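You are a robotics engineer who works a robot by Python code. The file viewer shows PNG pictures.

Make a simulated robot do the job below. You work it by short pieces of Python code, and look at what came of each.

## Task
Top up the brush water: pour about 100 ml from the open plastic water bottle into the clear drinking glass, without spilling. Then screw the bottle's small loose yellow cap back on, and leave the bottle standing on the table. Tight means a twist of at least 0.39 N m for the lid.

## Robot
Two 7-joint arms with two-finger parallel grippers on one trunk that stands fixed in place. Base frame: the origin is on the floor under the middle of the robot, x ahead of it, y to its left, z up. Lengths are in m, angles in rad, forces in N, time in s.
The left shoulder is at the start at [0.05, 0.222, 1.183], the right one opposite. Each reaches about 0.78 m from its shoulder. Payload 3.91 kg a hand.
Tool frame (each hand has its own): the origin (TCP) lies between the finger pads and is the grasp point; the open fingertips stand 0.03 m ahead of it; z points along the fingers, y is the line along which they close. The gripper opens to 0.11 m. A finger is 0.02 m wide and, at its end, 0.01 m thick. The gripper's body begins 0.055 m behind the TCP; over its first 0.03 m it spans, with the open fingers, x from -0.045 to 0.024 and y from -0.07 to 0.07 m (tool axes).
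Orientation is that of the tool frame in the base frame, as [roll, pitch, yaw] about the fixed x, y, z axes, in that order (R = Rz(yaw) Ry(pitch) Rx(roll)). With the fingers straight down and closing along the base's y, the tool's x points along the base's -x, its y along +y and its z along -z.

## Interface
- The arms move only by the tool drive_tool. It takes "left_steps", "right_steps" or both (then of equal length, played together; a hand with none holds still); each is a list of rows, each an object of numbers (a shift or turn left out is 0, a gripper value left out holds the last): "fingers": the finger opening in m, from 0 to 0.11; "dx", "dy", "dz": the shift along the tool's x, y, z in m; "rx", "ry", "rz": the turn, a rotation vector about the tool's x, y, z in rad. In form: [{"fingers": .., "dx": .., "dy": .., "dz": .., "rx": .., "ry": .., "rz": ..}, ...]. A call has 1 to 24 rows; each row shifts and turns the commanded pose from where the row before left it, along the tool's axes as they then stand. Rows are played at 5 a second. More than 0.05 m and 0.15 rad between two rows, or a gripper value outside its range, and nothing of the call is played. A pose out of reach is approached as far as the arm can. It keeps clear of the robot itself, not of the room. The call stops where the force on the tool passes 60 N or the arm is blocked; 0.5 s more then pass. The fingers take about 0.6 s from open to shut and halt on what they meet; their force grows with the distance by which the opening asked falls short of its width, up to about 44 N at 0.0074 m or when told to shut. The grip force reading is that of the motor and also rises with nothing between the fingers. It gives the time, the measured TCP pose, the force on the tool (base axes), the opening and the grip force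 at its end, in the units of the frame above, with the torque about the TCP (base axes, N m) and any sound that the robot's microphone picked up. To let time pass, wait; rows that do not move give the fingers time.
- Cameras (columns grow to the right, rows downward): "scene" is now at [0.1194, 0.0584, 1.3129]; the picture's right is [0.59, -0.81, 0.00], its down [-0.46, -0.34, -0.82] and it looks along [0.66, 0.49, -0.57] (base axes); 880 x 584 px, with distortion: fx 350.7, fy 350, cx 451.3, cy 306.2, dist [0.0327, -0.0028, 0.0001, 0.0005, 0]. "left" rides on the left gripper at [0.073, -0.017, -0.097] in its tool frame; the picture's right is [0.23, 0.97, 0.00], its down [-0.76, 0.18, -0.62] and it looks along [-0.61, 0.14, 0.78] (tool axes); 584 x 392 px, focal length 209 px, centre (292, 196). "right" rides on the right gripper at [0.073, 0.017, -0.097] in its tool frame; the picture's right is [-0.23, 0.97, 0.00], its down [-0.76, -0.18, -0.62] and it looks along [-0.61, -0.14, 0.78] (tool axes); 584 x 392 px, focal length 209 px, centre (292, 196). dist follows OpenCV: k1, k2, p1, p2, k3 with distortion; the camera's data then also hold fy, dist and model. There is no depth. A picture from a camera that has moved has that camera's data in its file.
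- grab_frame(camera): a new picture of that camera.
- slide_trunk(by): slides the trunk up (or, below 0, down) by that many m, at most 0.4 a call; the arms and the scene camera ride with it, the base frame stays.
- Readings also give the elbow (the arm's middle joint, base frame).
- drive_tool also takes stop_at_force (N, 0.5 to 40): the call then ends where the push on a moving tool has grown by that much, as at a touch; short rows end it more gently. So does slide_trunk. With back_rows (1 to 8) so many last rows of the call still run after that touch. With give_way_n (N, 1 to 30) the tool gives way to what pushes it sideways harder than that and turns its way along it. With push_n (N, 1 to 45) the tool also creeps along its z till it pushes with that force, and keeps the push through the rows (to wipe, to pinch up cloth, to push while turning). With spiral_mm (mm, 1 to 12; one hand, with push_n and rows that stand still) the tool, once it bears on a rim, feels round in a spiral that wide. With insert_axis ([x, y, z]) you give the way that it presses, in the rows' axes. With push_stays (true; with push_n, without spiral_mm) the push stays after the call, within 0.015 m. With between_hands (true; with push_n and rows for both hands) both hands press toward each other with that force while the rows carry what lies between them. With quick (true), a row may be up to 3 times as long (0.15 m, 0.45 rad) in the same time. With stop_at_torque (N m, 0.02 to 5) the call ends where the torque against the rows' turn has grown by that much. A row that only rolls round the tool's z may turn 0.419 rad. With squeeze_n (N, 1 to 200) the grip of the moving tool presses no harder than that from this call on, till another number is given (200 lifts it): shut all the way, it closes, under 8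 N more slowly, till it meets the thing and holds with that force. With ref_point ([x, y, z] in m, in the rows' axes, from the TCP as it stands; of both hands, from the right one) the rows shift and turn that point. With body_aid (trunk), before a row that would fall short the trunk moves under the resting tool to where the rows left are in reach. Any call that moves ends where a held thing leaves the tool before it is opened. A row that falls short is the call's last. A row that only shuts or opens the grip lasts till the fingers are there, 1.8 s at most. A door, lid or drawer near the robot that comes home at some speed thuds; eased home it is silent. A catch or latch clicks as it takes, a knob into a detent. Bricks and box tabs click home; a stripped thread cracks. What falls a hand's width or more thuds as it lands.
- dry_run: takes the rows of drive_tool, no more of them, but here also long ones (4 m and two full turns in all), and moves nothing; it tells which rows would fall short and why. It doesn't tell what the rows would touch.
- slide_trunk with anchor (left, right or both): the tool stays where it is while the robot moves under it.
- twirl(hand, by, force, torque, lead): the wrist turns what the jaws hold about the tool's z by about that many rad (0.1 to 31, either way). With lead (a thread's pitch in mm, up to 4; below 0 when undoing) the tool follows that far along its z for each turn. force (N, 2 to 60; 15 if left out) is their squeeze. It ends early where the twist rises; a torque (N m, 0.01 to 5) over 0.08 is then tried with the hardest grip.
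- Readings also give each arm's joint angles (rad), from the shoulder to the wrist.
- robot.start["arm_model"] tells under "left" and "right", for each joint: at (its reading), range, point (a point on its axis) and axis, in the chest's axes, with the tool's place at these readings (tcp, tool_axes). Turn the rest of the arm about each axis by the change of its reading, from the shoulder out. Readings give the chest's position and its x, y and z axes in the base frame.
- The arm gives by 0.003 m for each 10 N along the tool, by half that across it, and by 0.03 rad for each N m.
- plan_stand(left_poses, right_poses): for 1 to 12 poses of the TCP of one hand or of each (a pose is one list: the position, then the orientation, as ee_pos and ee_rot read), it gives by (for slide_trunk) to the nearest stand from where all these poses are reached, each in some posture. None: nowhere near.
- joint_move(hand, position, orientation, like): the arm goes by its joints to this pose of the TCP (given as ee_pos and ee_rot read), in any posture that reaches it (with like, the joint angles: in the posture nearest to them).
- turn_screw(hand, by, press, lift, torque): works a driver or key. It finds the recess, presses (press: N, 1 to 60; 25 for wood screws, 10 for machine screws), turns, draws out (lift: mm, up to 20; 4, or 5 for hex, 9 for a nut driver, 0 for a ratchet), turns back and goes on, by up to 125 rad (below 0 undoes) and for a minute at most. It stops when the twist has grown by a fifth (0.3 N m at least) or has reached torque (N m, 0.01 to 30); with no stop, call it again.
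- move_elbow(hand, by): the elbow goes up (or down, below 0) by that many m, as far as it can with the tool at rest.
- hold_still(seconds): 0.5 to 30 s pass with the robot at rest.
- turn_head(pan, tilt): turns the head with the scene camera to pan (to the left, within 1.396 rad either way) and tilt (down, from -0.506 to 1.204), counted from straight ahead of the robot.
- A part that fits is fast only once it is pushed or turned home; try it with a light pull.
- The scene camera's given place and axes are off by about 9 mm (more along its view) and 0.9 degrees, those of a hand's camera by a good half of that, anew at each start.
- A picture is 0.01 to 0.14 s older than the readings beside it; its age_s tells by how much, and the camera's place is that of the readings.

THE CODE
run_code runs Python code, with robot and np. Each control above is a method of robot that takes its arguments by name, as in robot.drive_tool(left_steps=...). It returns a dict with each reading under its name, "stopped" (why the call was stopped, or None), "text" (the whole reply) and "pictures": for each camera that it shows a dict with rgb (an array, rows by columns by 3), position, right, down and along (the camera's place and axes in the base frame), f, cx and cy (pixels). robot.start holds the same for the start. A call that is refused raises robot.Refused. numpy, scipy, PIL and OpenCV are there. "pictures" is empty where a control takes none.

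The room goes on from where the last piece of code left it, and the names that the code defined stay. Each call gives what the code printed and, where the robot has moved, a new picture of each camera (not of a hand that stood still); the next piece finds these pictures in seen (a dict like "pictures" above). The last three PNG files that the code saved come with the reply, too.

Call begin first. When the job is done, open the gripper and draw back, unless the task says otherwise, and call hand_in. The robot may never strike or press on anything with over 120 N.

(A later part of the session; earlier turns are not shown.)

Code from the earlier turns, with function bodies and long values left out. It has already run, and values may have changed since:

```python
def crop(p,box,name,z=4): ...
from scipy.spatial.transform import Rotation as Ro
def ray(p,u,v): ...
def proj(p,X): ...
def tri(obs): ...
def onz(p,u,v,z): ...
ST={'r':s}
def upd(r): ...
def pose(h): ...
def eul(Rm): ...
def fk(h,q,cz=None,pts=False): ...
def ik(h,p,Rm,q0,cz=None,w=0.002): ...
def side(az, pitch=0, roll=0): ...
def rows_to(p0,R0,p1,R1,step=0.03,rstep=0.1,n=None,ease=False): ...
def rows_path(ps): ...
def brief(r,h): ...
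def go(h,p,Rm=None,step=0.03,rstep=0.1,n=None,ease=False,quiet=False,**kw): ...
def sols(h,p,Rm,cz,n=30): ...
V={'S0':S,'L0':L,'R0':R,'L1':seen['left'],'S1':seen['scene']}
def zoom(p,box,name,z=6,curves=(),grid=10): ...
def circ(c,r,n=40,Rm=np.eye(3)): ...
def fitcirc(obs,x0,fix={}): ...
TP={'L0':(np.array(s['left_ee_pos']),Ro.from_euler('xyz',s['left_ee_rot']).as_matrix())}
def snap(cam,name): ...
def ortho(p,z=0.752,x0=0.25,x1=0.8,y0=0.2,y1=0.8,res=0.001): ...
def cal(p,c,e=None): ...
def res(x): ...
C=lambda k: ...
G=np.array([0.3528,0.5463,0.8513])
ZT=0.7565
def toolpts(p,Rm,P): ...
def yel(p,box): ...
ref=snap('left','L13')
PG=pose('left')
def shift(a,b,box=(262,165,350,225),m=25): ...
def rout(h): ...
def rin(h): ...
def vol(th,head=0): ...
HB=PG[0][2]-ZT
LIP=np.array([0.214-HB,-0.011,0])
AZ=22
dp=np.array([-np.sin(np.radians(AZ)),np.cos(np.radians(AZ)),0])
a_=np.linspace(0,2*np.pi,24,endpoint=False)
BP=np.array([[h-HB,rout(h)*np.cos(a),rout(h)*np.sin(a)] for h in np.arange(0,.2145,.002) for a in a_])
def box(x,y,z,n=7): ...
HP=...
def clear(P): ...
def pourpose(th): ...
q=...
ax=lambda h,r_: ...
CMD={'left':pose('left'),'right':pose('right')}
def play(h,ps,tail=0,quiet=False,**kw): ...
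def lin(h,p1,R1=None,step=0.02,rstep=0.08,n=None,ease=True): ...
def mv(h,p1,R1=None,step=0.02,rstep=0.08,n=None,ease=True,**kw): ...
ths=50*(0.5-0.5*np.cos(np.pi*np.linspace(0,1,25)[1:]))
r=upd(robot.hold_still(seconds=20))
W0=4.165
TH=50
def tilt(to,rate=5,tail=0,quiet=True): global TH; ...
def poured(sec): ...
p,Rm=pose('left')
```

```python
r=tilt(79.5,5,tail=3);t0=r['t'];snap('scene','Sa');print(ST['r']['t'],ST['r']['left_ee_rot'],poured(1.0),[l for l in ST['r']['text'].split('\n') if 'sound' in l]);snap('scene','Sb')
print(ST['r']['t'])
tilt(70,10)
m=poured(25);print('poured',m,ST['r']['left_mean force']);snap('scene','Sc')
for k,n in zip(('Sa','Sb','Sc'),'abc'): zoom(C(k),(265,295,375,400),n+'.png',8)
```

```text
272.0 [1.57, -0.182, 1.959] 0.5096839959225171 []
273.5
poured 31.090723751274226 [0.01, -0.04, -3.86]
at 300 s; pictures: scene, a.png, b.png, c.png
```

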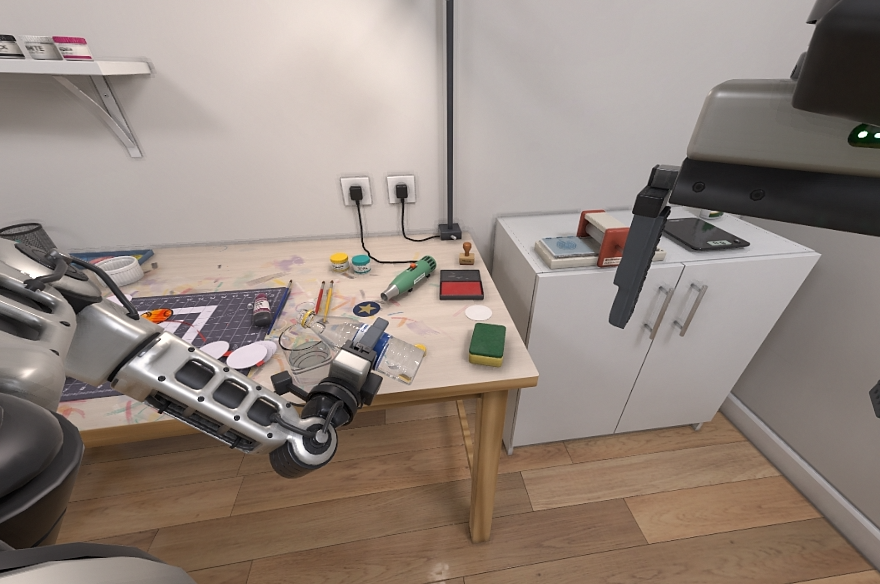

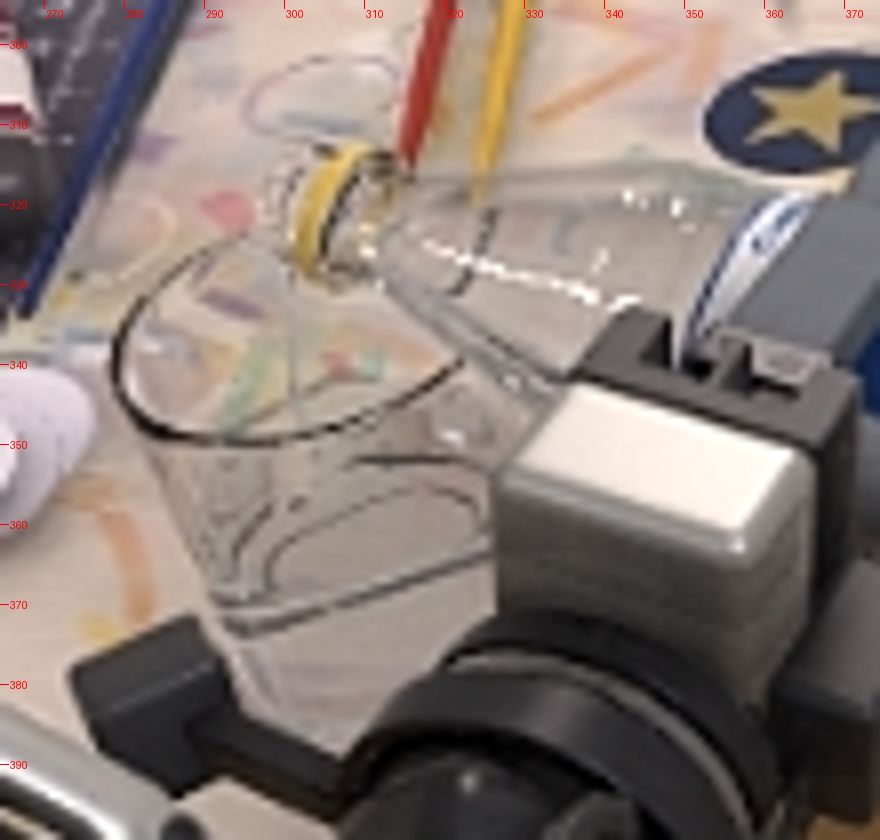

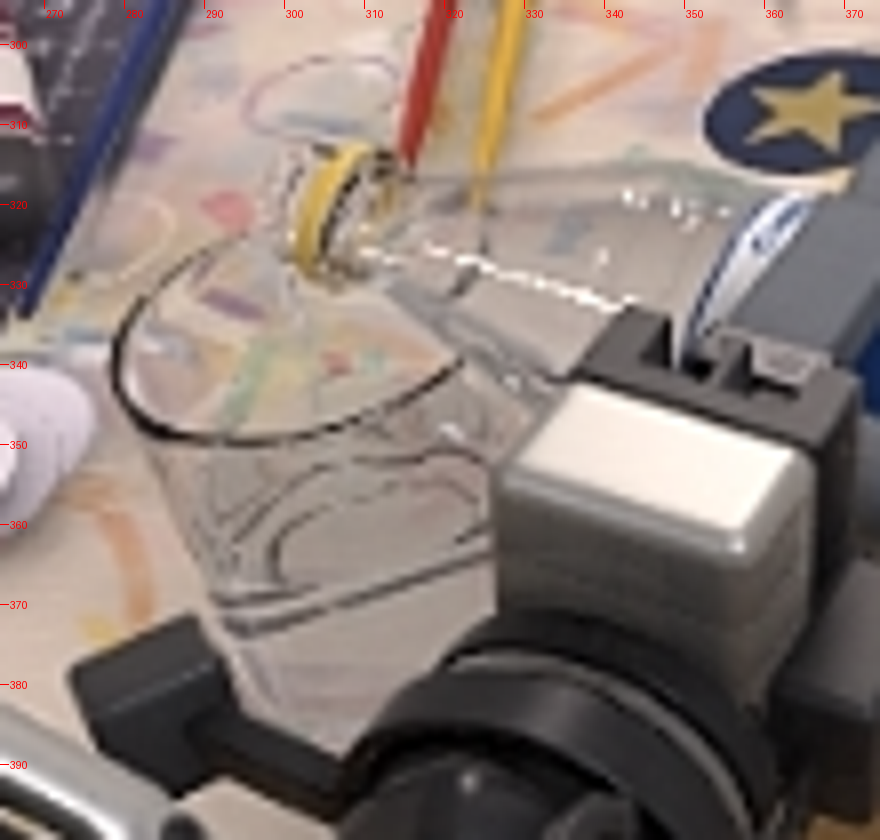

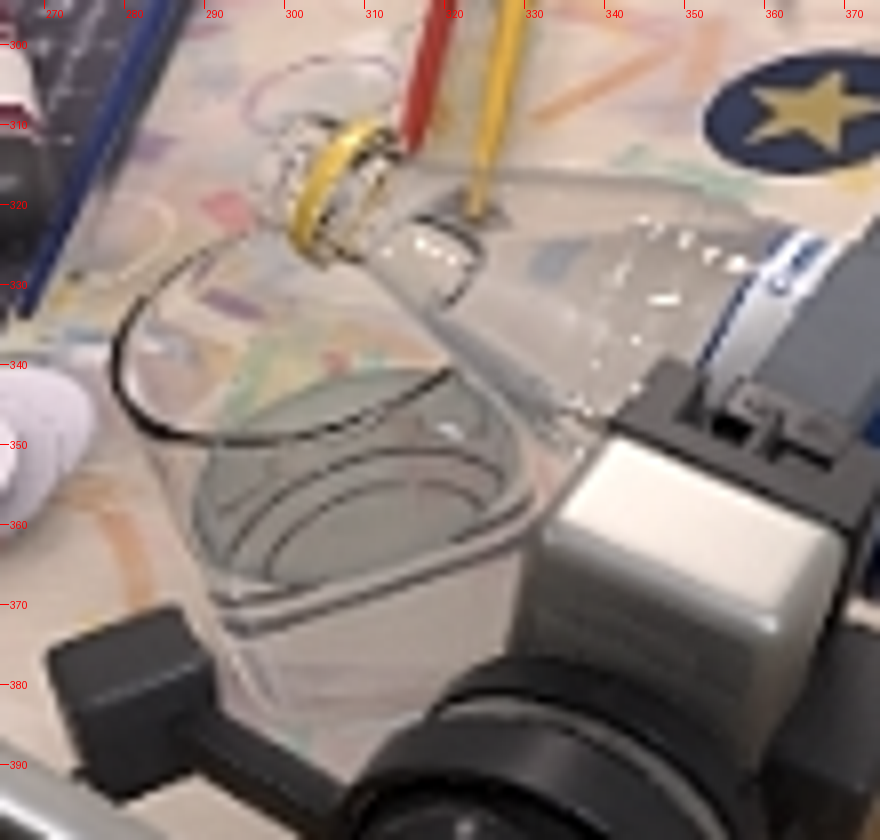

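```python
tilt(76,6);r=tilt(82.3,6,tail=3);t0=r['t'];snap('scene','Sd');print(ST['r']['t'],ST['r']['left_ee_rot'],poured(2.0));snap('scene','Se')
print(ST['r']['t'])
tilt(70,12)
m=poured(30);print('poured',m,ST['r']['left_mean force']);snap('scene','Sf')
for k,n in zip(('Sd','Se','Sf'),'abc'): zoom(C(k),(265,295,375,400),n+'.png',8)
```

```text
303.7 [1.57, -0.138, 1.958] 70.84607543323138
306.2
poured 62.69113149847097 [0.0, -0.02, -3.55]
at 338 s; pictures: scene, a.png, b.png, c.png
```

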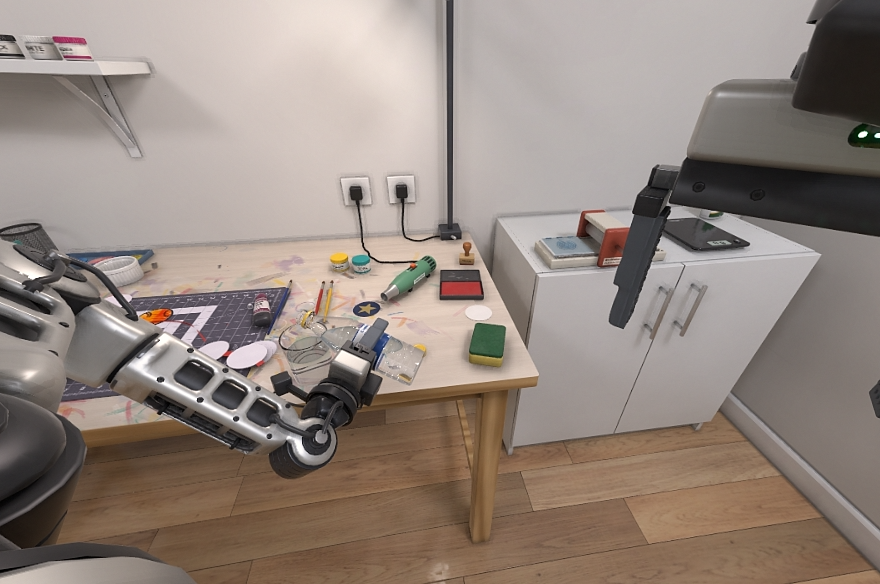

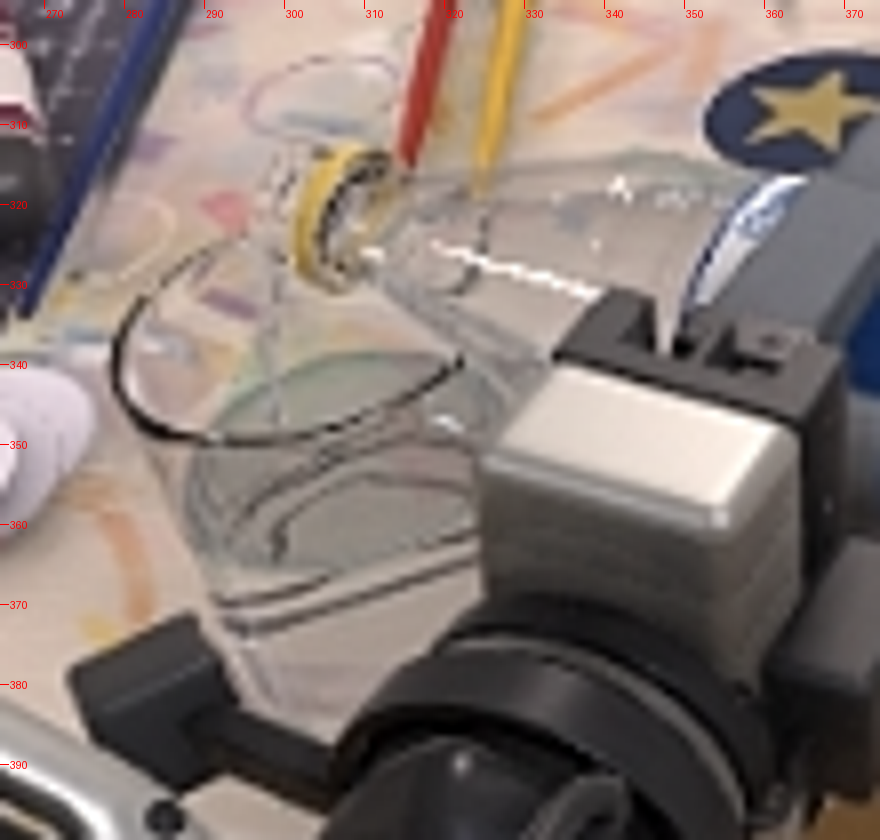

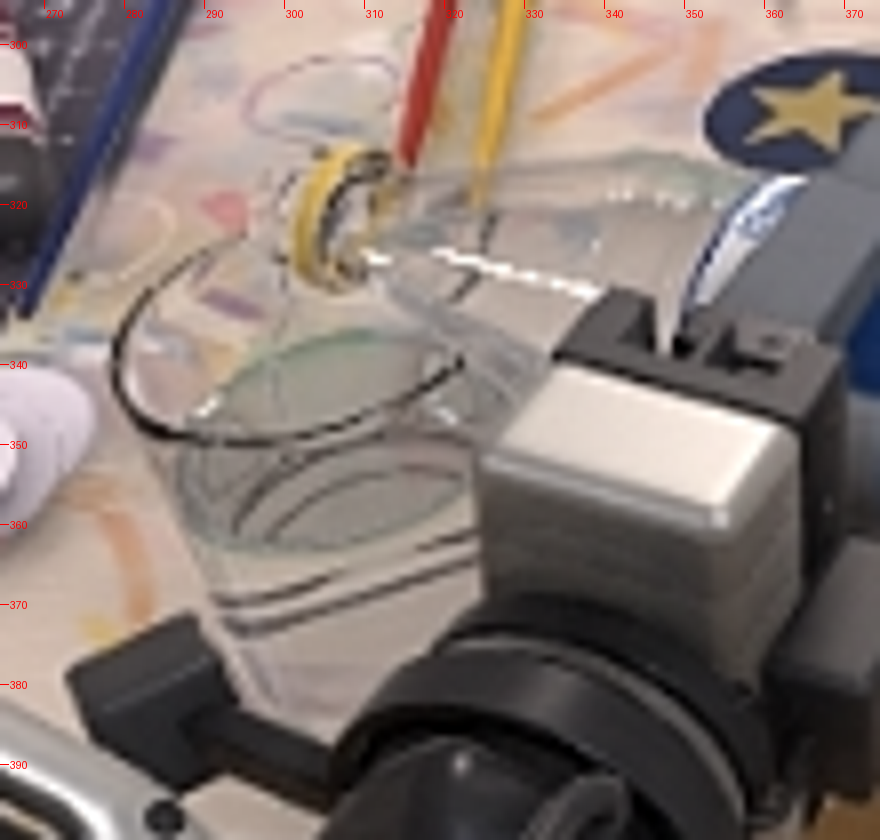

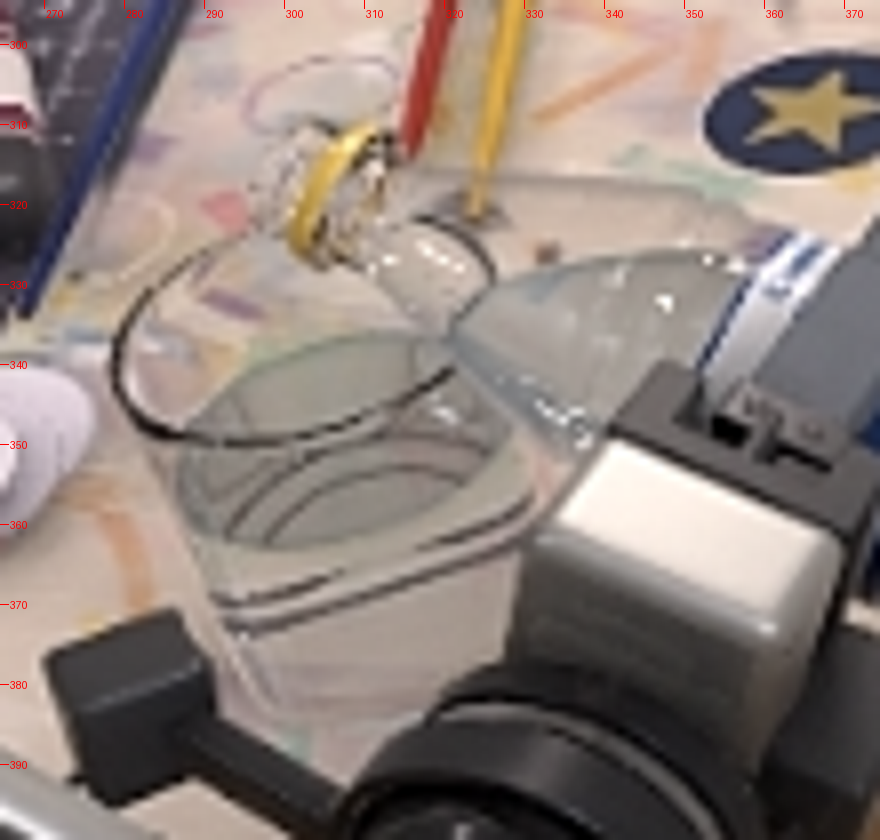

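```python
def Z(pts,box,z): return np.array(pts,float)/z+box-.5
w0=Z([[240,570],[255,520],[300,465],[370,432],[440,420],[510,440],[560,490],[565,530],[480,590],[380,628],[300,640]],[260,290],8)
w1=Z([[192,525],[215,455],[280,400],[380,370],[440,372],[520,440],[470,520],[380,570],[290,592]],[265,295],8)
w2=Z([[177,480],[200,410],[260,362],[340,335],[420,333],[505,440],[450,490],[360,535],[280,548],[210,532]],[265,295],8)
for k,w in(('Sp72',w0),('Sc',w1),('Sf',w2)): print(k,fitcirc([(C(k),w)],[*G[:2],.805,.036],{0:G[0],1:G[1]}))
```

```text
Sp72 (array([0.3528, 0.5463, 0.8022, 0.0349]), np.float64(1.6))
Sc (array([0.3528, 0.5463, 0.8061, 0.0352]), np.float64(0.95))
Sf (array([0.3528, 0.5463, 0.818 , 0.0356]), np.float64(0.91))
at 338 s; pictures: none, as the robot has not moved
```

```python
tilt(77.7,6);r=tilt(84.0,6,tail=3);t0=r['t'];snap('scene','Sg');print(ST['r']['t'],ST['r']['left_ee_rot'],poured(2.0));snap('scene','Sh')
print(ST['r']['t'])
tilt(70,12)
m=poured(30);print('poured',m,ST['r']['left_mean force']);snap('scene','Si')
for k,n in zip(('Sg','Si'),'ab'): zoom(C(k),(265,295,375,400),n+'.png',8)
```

```text
341.6 [1.57, -0.108, 1.96] 87.15596330275228
344.1
poured 106.52395514780835 [0.02, -0.01, -3.12]
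at 376 s; pictures: scene, a.png, b.png
```

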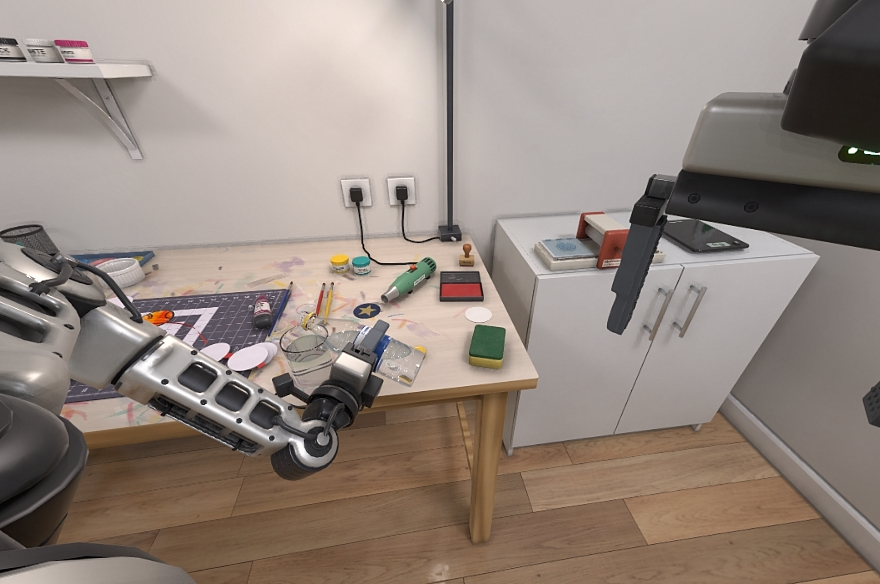

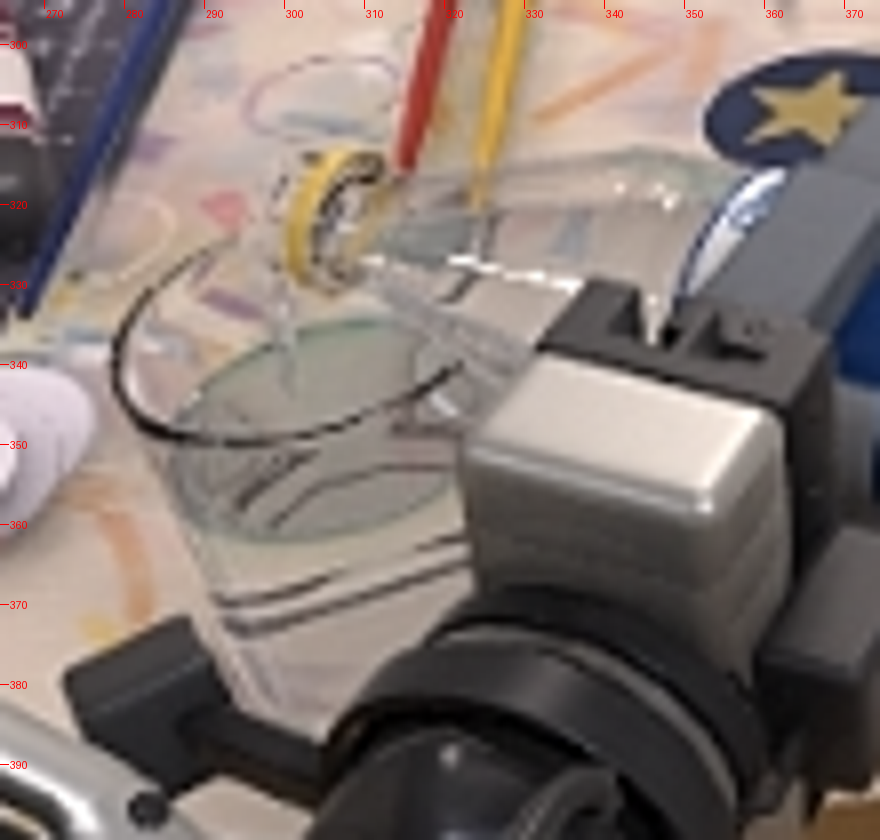

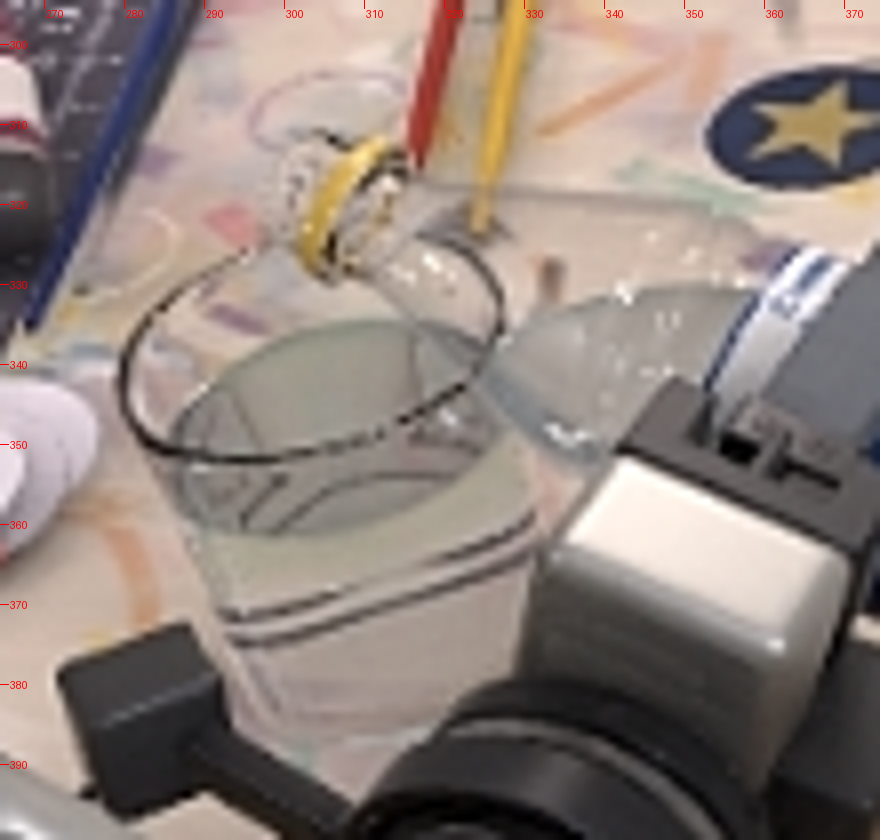

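```python
w3=Z([[165,455],[190,400],[250,352],[330,323],[410,320],[470,340],[500,420],[440,480],[350,522],[270,534],[200,518]],[265,295],8)
print(fitcirc([(C('Si'),w3)],[*G[:2],.825,.036],{0:G[0],1:G[1]}))
ths=70*(0.5+0.5*np.cos(np.pi*np.linspace(0,1,25)[1:]))
play('left',[pourpose(t) for t in ths]);TH=0
print(poured(30),poured(30))
snap('left','L17');snap('scene','S17')
p,Rm=pose('left')
zoom(C('L17'),(200,40,460,270),'a.png',4,[ax(.142,.030),ax(.108,.031)],grid=20)
zoom(C('S17'),(250,290,450,420),'b.png',6)
```

```text
(array([0.3528, 0.5463, 0.8271, 0.0357]), np.float64(0.49))
t 381.4 stop None left [0.3983, 0.4285, 0.8944] [-2.848, -1.569, 0.098] F [0.1, -0.2, -3.2] T [-0.01, -0.03, 0.01] w 0.0594 19.3 q [0.977, 1.477, -1.918, 2.14, -0.841, -1.384, -0.848] el [0.0846, 0.5162, 1.0955] cz 1.1237
  err [-0.0017 -0.001   0.0008] [-0.01  0.1   0.44] None []
101.42711518858307 101.42711518858307
at 441 s; pictures: scene, left, a.png, b.png
```

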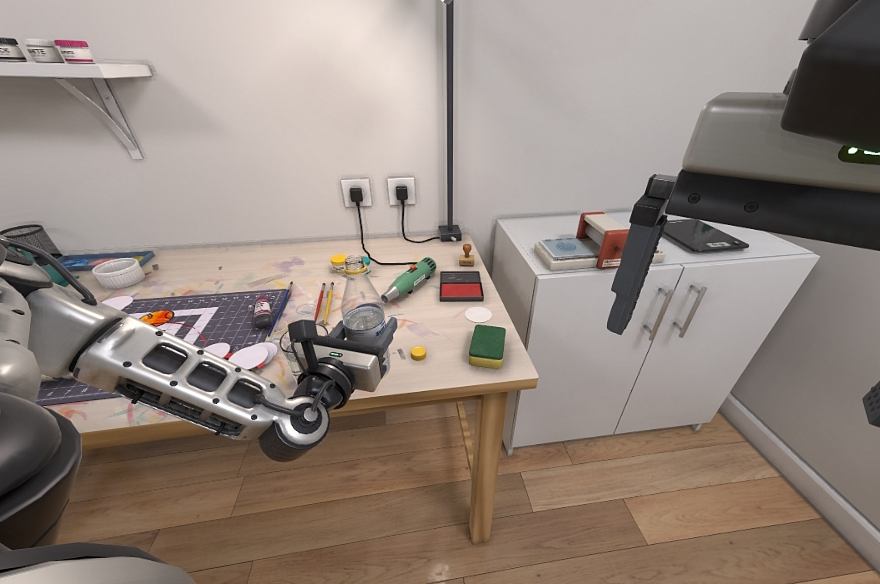

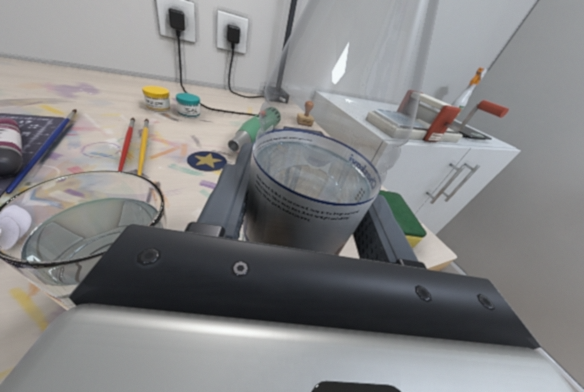

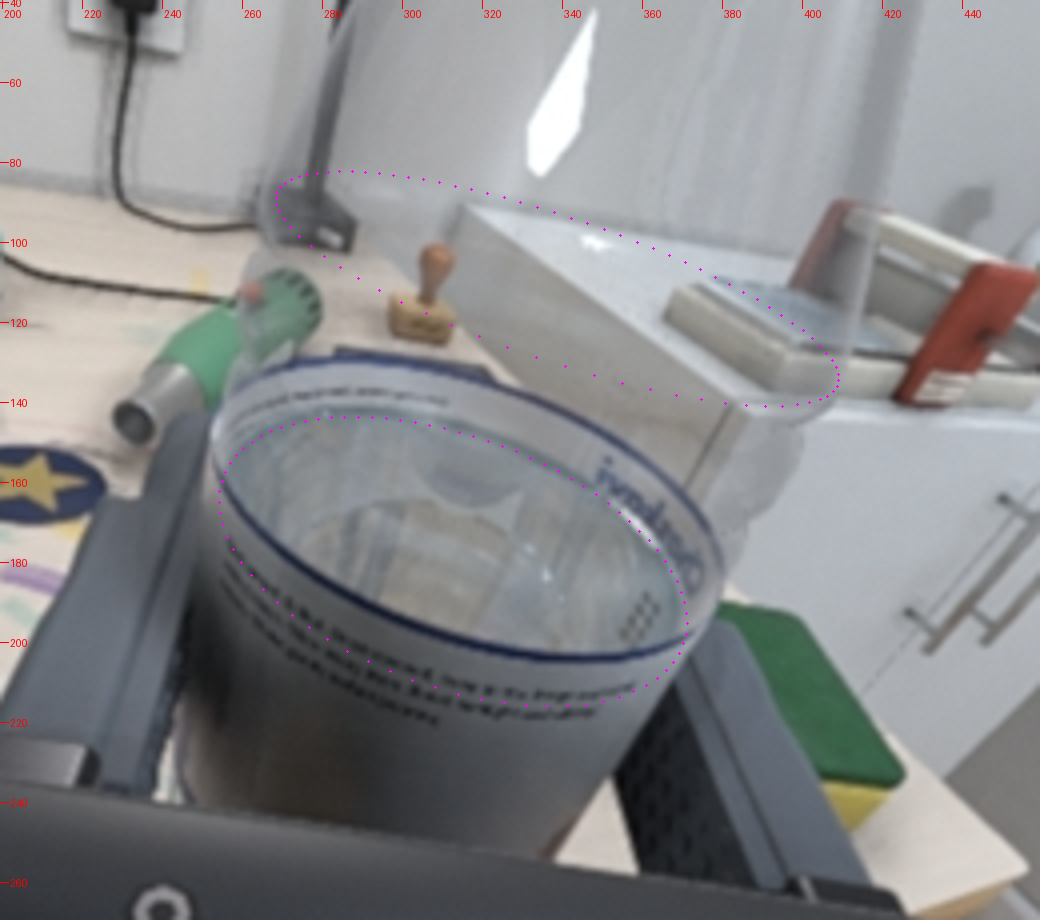

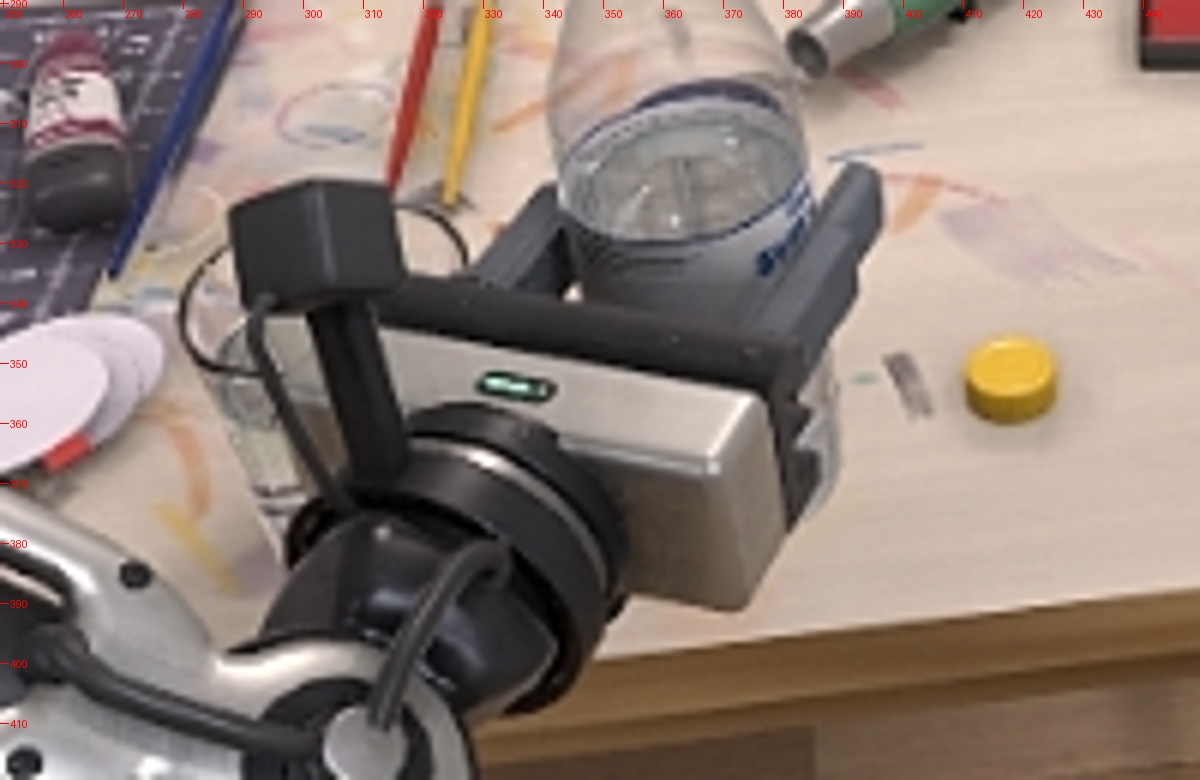

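```python
H=np.array([0.44,0.03,0.90])
q=np.array(ST['r']['left_joint angles'])
way=[(np.array([0.44,0.30,0.90]),side(0)),(np.array([0.45,0.15,0.90]),side(-40)),(H,side(-80))]
p0,R0=CMD['left'];path=[]
for p1,R1 in way:
    rv=Ro.from_matrix(R0.T@R1).as_rotvec()
    for t in np.linspace(0,1,5)[1:]:
        pp,RR=p0+(p1-p0)*t,R0@Ro.from_rotvec(rv*t).as_matrix();q,e=ik('left',pp,RR,q);path.append((pp,RR));print(pp.round(3),q.round(2),round(e,4),fk('left',q,pts=True)[2][3].round(2))
    p0,R0=p1,R1
print(robot.dry_run(left_steps=rows_path([CMD['left']]+path))['text'])
for p,Rm in[(H+[0,0,.035],side(95)),(H+[0.01,-.12,.035],side(95))]:
    print(p)
    for m,q,el in sols('right',p,Rm,1.124)[:8]: print('  ',round(m,2),q.round(2),el.round(2))
```

```text
[0.41  0.397 0.895] [ 0.99  1.44 -1.92  2.15 -0.89 -1.34 -0.87] 0.0 [0.1  0.51 1.09]
[0.42  0.365 0.897] [ 1.    1.39 -1.91  2.16 -0.92 -1.29 -0.9 ] 0.0 [0.11 0.51 1.08]
[0.43  0.332 0.898] [ 1.01  1.35 -1.91  2.17 -0.94 -1.24 -0.92] 0.0 [0.12 0.51 1.07]
[0.44 0.3  0.9 ] [ 1.03  1.3  -1.91  2.17 -0.96 -1.19 -0.95] 0.0 [0.13 0.5  1.07]
[0.442 0.262 0.9  ] [ 1.05  1.27 -1.92  2.16 -1.05 -1.05 -0.9 ] 0.0 [0.14 0.5  1.07]
[0.445 0.225 0.9  ] [ 1.08  1.24 -1.93  2.13 -1.15 -0.92 -0.84] 0.0 [0.15 0.5  1.06]
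[0.448 0.188 0.9  ] [ 1.12  1.18 -1.93  2.09 -1.27 -0.79 -0.74] 0.0 [0.16 0.49 1.06]
[0.45 0.15 0.9 ] [ 1.16  1.11 -1.94  2.03 -1.42 -0.67 -0.59] 0.0 [0.18 0.48 1.06]
[0.448 0.12  0.9  ] [ 1.23  1.05 -1.99  1.97 -1.65 -0.6  -0.35] 0.0 [0.2  0.47 1.06]
[0.445 0.09  0.9  ] [ 1.34  0.95 -2.09  1.89 -1.88 -0.61 -0.09] 0.0 [0.23 0.45 1.07]
[0.442 0.06  0.9  ] [ 1.44  0.82 -2.19  1.79 -2.06 -0.68  0.14] 0.0 [0.26 0.43 1.08]
[0.44 0.03 0.9 ] [ 1.5   0.68 -2.27  1.68 -2.19 -0.78  0.33] 0.0 [0.29 0.4  1.09]
every row is in reach
[0.44  0.03  0.935]
   1.0 [ 1.05  0.6  -1.44  1.52 -0.22  0.75 -1.85] [ 0.27 -0.37  1.  ]
   0.93 [ 0.8   0.53 -1.06  1.52 -0.65  0.85 -1.56] [ 0.25 -0.36  0.95]
   0.9 [ 0.73  0.49 -0.96  1.52 -0.77  0.89 -1.49] [ 0.24 -0.35  0.93]
   0.76 [ 1.29  0.59 -1.8   1.52  0.23  0.75 -2.16] [ 0.3  -0.37  1.05]
   0.74 [ 0.55  0.33 -0.64  1.52  2.04 -1.08  1.81] [ 0.21 -0.31  0.89]
   0.68 [ 1.35  0.58 -1.88  1.52  0.33  0.76 -2.23] [ 0.3  -0.37  1.06]
   0.54 [ 1.44  0.54 -2.02  1.52  0.5   0.8  -2.34] [ 0.31 -0.36  1.08]
   0.51 [ 0.43  0.11 -0.33  1.52 -1.41  1.33 -1.24] [ 0.19 -0.25  0.86]
[ 0.45  -0.09   0.935]
   0.94 [ 0.87  0.81 -1.16  1.47 -0.36  1.06 -1.76] [ 0.22 -0.42  0.99]
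   0.9 [ 0.74  0.75 -0.94  1.47 -0.53  1.11 -1.64] [ 0.21 -0.41  0.96]
   0.84 [ 0.64  0.69 -0.77  1.47 -0.68  1.17 -1.55] [ 0.2  -0.4   0.94]
   0.69 [ 1.35  0.82 -1.88  1.47  0.2   1.04 -2.14] [ 0.26 -0.43  1.07]
   0.56 [ 0.56  0.6  -0.58  1.47  2.3  -1.25  1.68] [ 0.2  -0.38  0.92]
   0.51 [ 1.46  0.79 -2.05  1.47  0.34  1.06 -2.23] [ 0.27 -0.42  1.09]
   0.47 [ 0.6   0.65 -0.68  1.47  2.39 -1.21  1.64] [ 0.2  -0.39  0.93]
   0.42 [ 0.42  0.25 -0.1   1.47  1.85 -1.59  1.87] [ 0.19 -0.29  0.87]
at 441 s; pictures: scene
```

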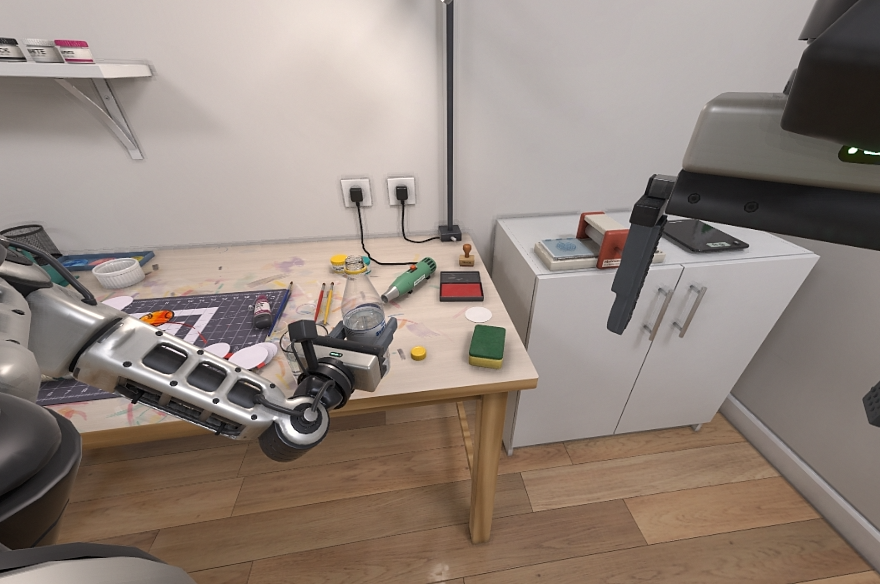

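```python
for u,v in[(722,418),(800,500),(870,570)]: print(onz(C('S0'),u,v,0.0))
print('cabinet',onz(C('S0'),510,465,0),onz(C('S0'),700,440,0))
r=upd(robot.turn_head(pan=-0.6,tilt=0.6));print(list(r['pictures']))
```

```text
[ 1.6576 -0.297   0.    ]
[ 1.4077 -0.5432  0.    ]
[ 1.2662 -0.6956  0.    ]
cabinet [0.8944 0.3376 0.    ] [ 1.4721 -0.2357  0.    ]
[]
at 443 s; pictures: scene
```

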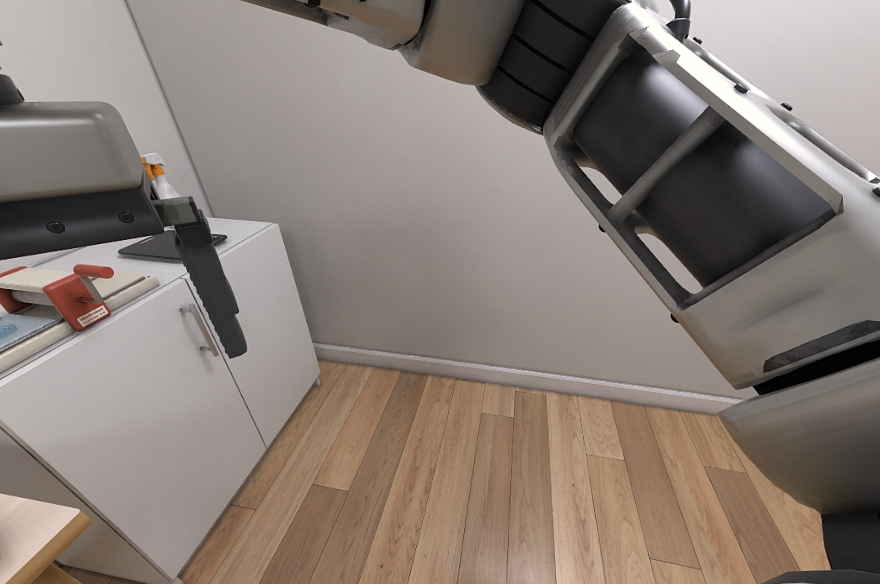

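```python
upd(robot.turn_head(pan=0.1,tilt=0.7))
pr=H+[0.012,-.13,.035];Rr=side(95)
q,e=ik('right',pr,Rr,np.array([0.87,0.81,-1.16,1.47,-0.36,1.06,-1.76]));print(q,e)
q0=np.array(ST['r']['right_joint angles'])
for t in np.linspace(0,1,6): print(fk('right',q0+(q-q0)*t)[0])
r=upd(robot.joint_move(hand='right',position=pr.tolist(),orientation=eul(Rr),like=q.tolist()));brief(r,'right');brief(r,'left')
CMD['right']=(pr,Rr)
# smooth carry
from scipy.interpolate import CubicSpline
key=np.array([[*CMD['left'][0],AZ],[0.44,0.30,0.905,0],[0.45,0.15,0.905,-40],[*H,-82]])
cs=CubicSpline([0,.3,.66,1],key,bc_type='natural')
ts=0.5-0.5*np.cos(np.pi*np.linspace(0,1,25)[1:])
ps=[(cs(t)[:3],side(cs(t)[3])) for t in ts]
rows=rows_path([CMD['left']]+ps);print(max(np.linalg.norm([r_['dx'],r_['dy'],r_['dz']]) for r_ in rows),max(abs(r_['rx']) for r_ in rows))
play('left',ps)
print(shift(V['L17'],snap('left','L18'),box=(256,175,340,230)))
```

```text
[ 0.876   0.8202 -1.1539  1.455  -0.3525  1.0918 -1.7598] 1.3368523817276142e-06
[0.3407 0.0186 1.1275]
[0.3479 0.0185 1.0983]
[0.365  0.011  1.0733]
[ 0.393  -0.0089  1.0427]
[ 0.4257 -0.0452  0.9977]
[ 0.452 -0.1    0.935]
t 447.5 stop None right [0.4534, -0.1006, 0.9354] [2.267, -1.569, 2.53] F [-0.4, 0.0, 0.0] T [-0.01, -0.01, 0.0] w 0.1103 0.0 q [0.892, 0.824, -1.173, 1.454, -0.339, 1.089, -1.768] el [0.2224, -0.4268, 0.9926] cz 1.1223
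t 447.5 stop None left [0.3982, 0.4285, 0.8942] [-3.048, -1.567, 0.295] F [0.5, 0.1, -3.4] T [0.02, -0.01, 0.02] w 0.0594 19.6 q [0.979, 1.48, -1.916, 2.145, -0.84, -1.381, -0.852] el [0.0845, 0.5172, 1.0927] cz 1.1223
0.02767962199015381 0.1353207291643836
t 452.7 stop None left [0.4415, 0.0286, 0.9006] [1.816, -1.564, -0.101] F [-0.1, 0.7, -4.0] T [0.02, 0.02, 0.0] w 0.0594 19.1 q [1.48, 0.675, -2.236, 1.648, -2.269, -0.784, 0.403] el [0.2919, 0.394, 1.0909] cz 1.1256
  err [ 0.0015 -0.0014  0.0006] [0.04 0.39 0.26] None []
(np.int64(0), np.int64(0), 0.92)
at 453 s; pictures: scene, right, left
```

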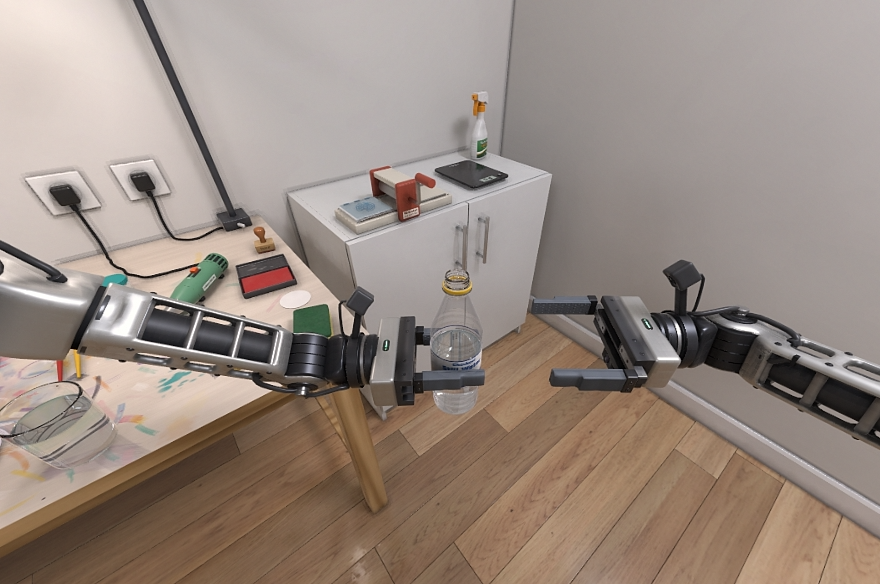

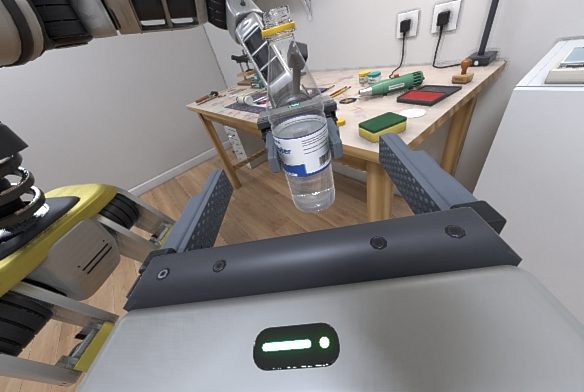

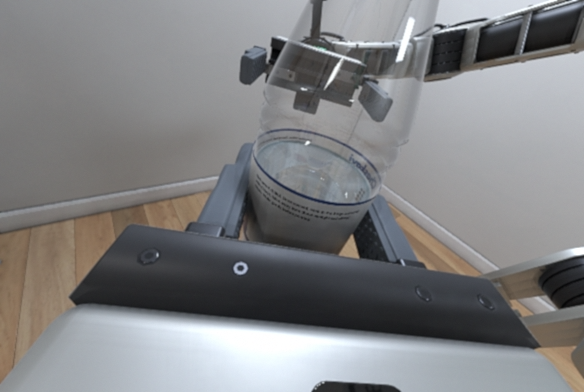

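```python
pl,Rl=pose('left');Rr=side(98)
tgt=pl+[0,0,0.032]
CMD['right']=pose('right')
mv('right',tgt-0.06*Rr[:,2],Rr,step=0.015)
mv('right',tgt,Rr,step=0.012,ease=False,stop_at_force=4)
snap('right','R19');snap('scene','S19');snap('left','L19')
p,Rm=pose('left')
zoom(C('S19'),(380,250,560,430),'a.png',6,[ax(.2015,.0155)])
pr_,Rr_=pose('right')
tips=toolpts(pr_,Rr_,[[xx,yy,zz] for xx in(-.01,.01) for yy in(-.055,.055) for zz in np.linspace(-.02,.03,11)])
zoom(C('R19'),(140,0,460,270),'b.png',4,[ax(.114,.0325),ax(.2015,.0155),tips],grid=20)
```

```text
t 454.2 stop None right [0.4475, -0.0304, 0.9323] [1.284, -1.567, -2.715] F [-0.1, 0.1, 0.3] T [0.01, 0.0, 0.01] w 0.1103 0.0 q [0.927, 0.672, -1.23, 1.445, -0.384, 0.995, -1.745] el [0.2514, -0.3942, 0.9815] cz 1.1256
  err [-0.0024  0.0004 -0.0003] [ 0.09 -0.2   0.01] None []
t 457.1 stop None right [0.4396, 0.0289, 0.9337] [1.378, -1.568, -2.809] F [-0.1, 0.9, -0.4] T [-0.01, 0.0, -0.02] w 0.1103 0.1 q [0.932, 0.553, -1.257, 1.461, -0.435, 0.864, -1.71] el [0.2674, -0.3597, 0.9727] cz 1.1256
  err [-0.0019  0.0003  0.0011] [ 0.05 -0.15  0.01] None []
at 457 s; pictures: scene, right, a.png, b.png
```

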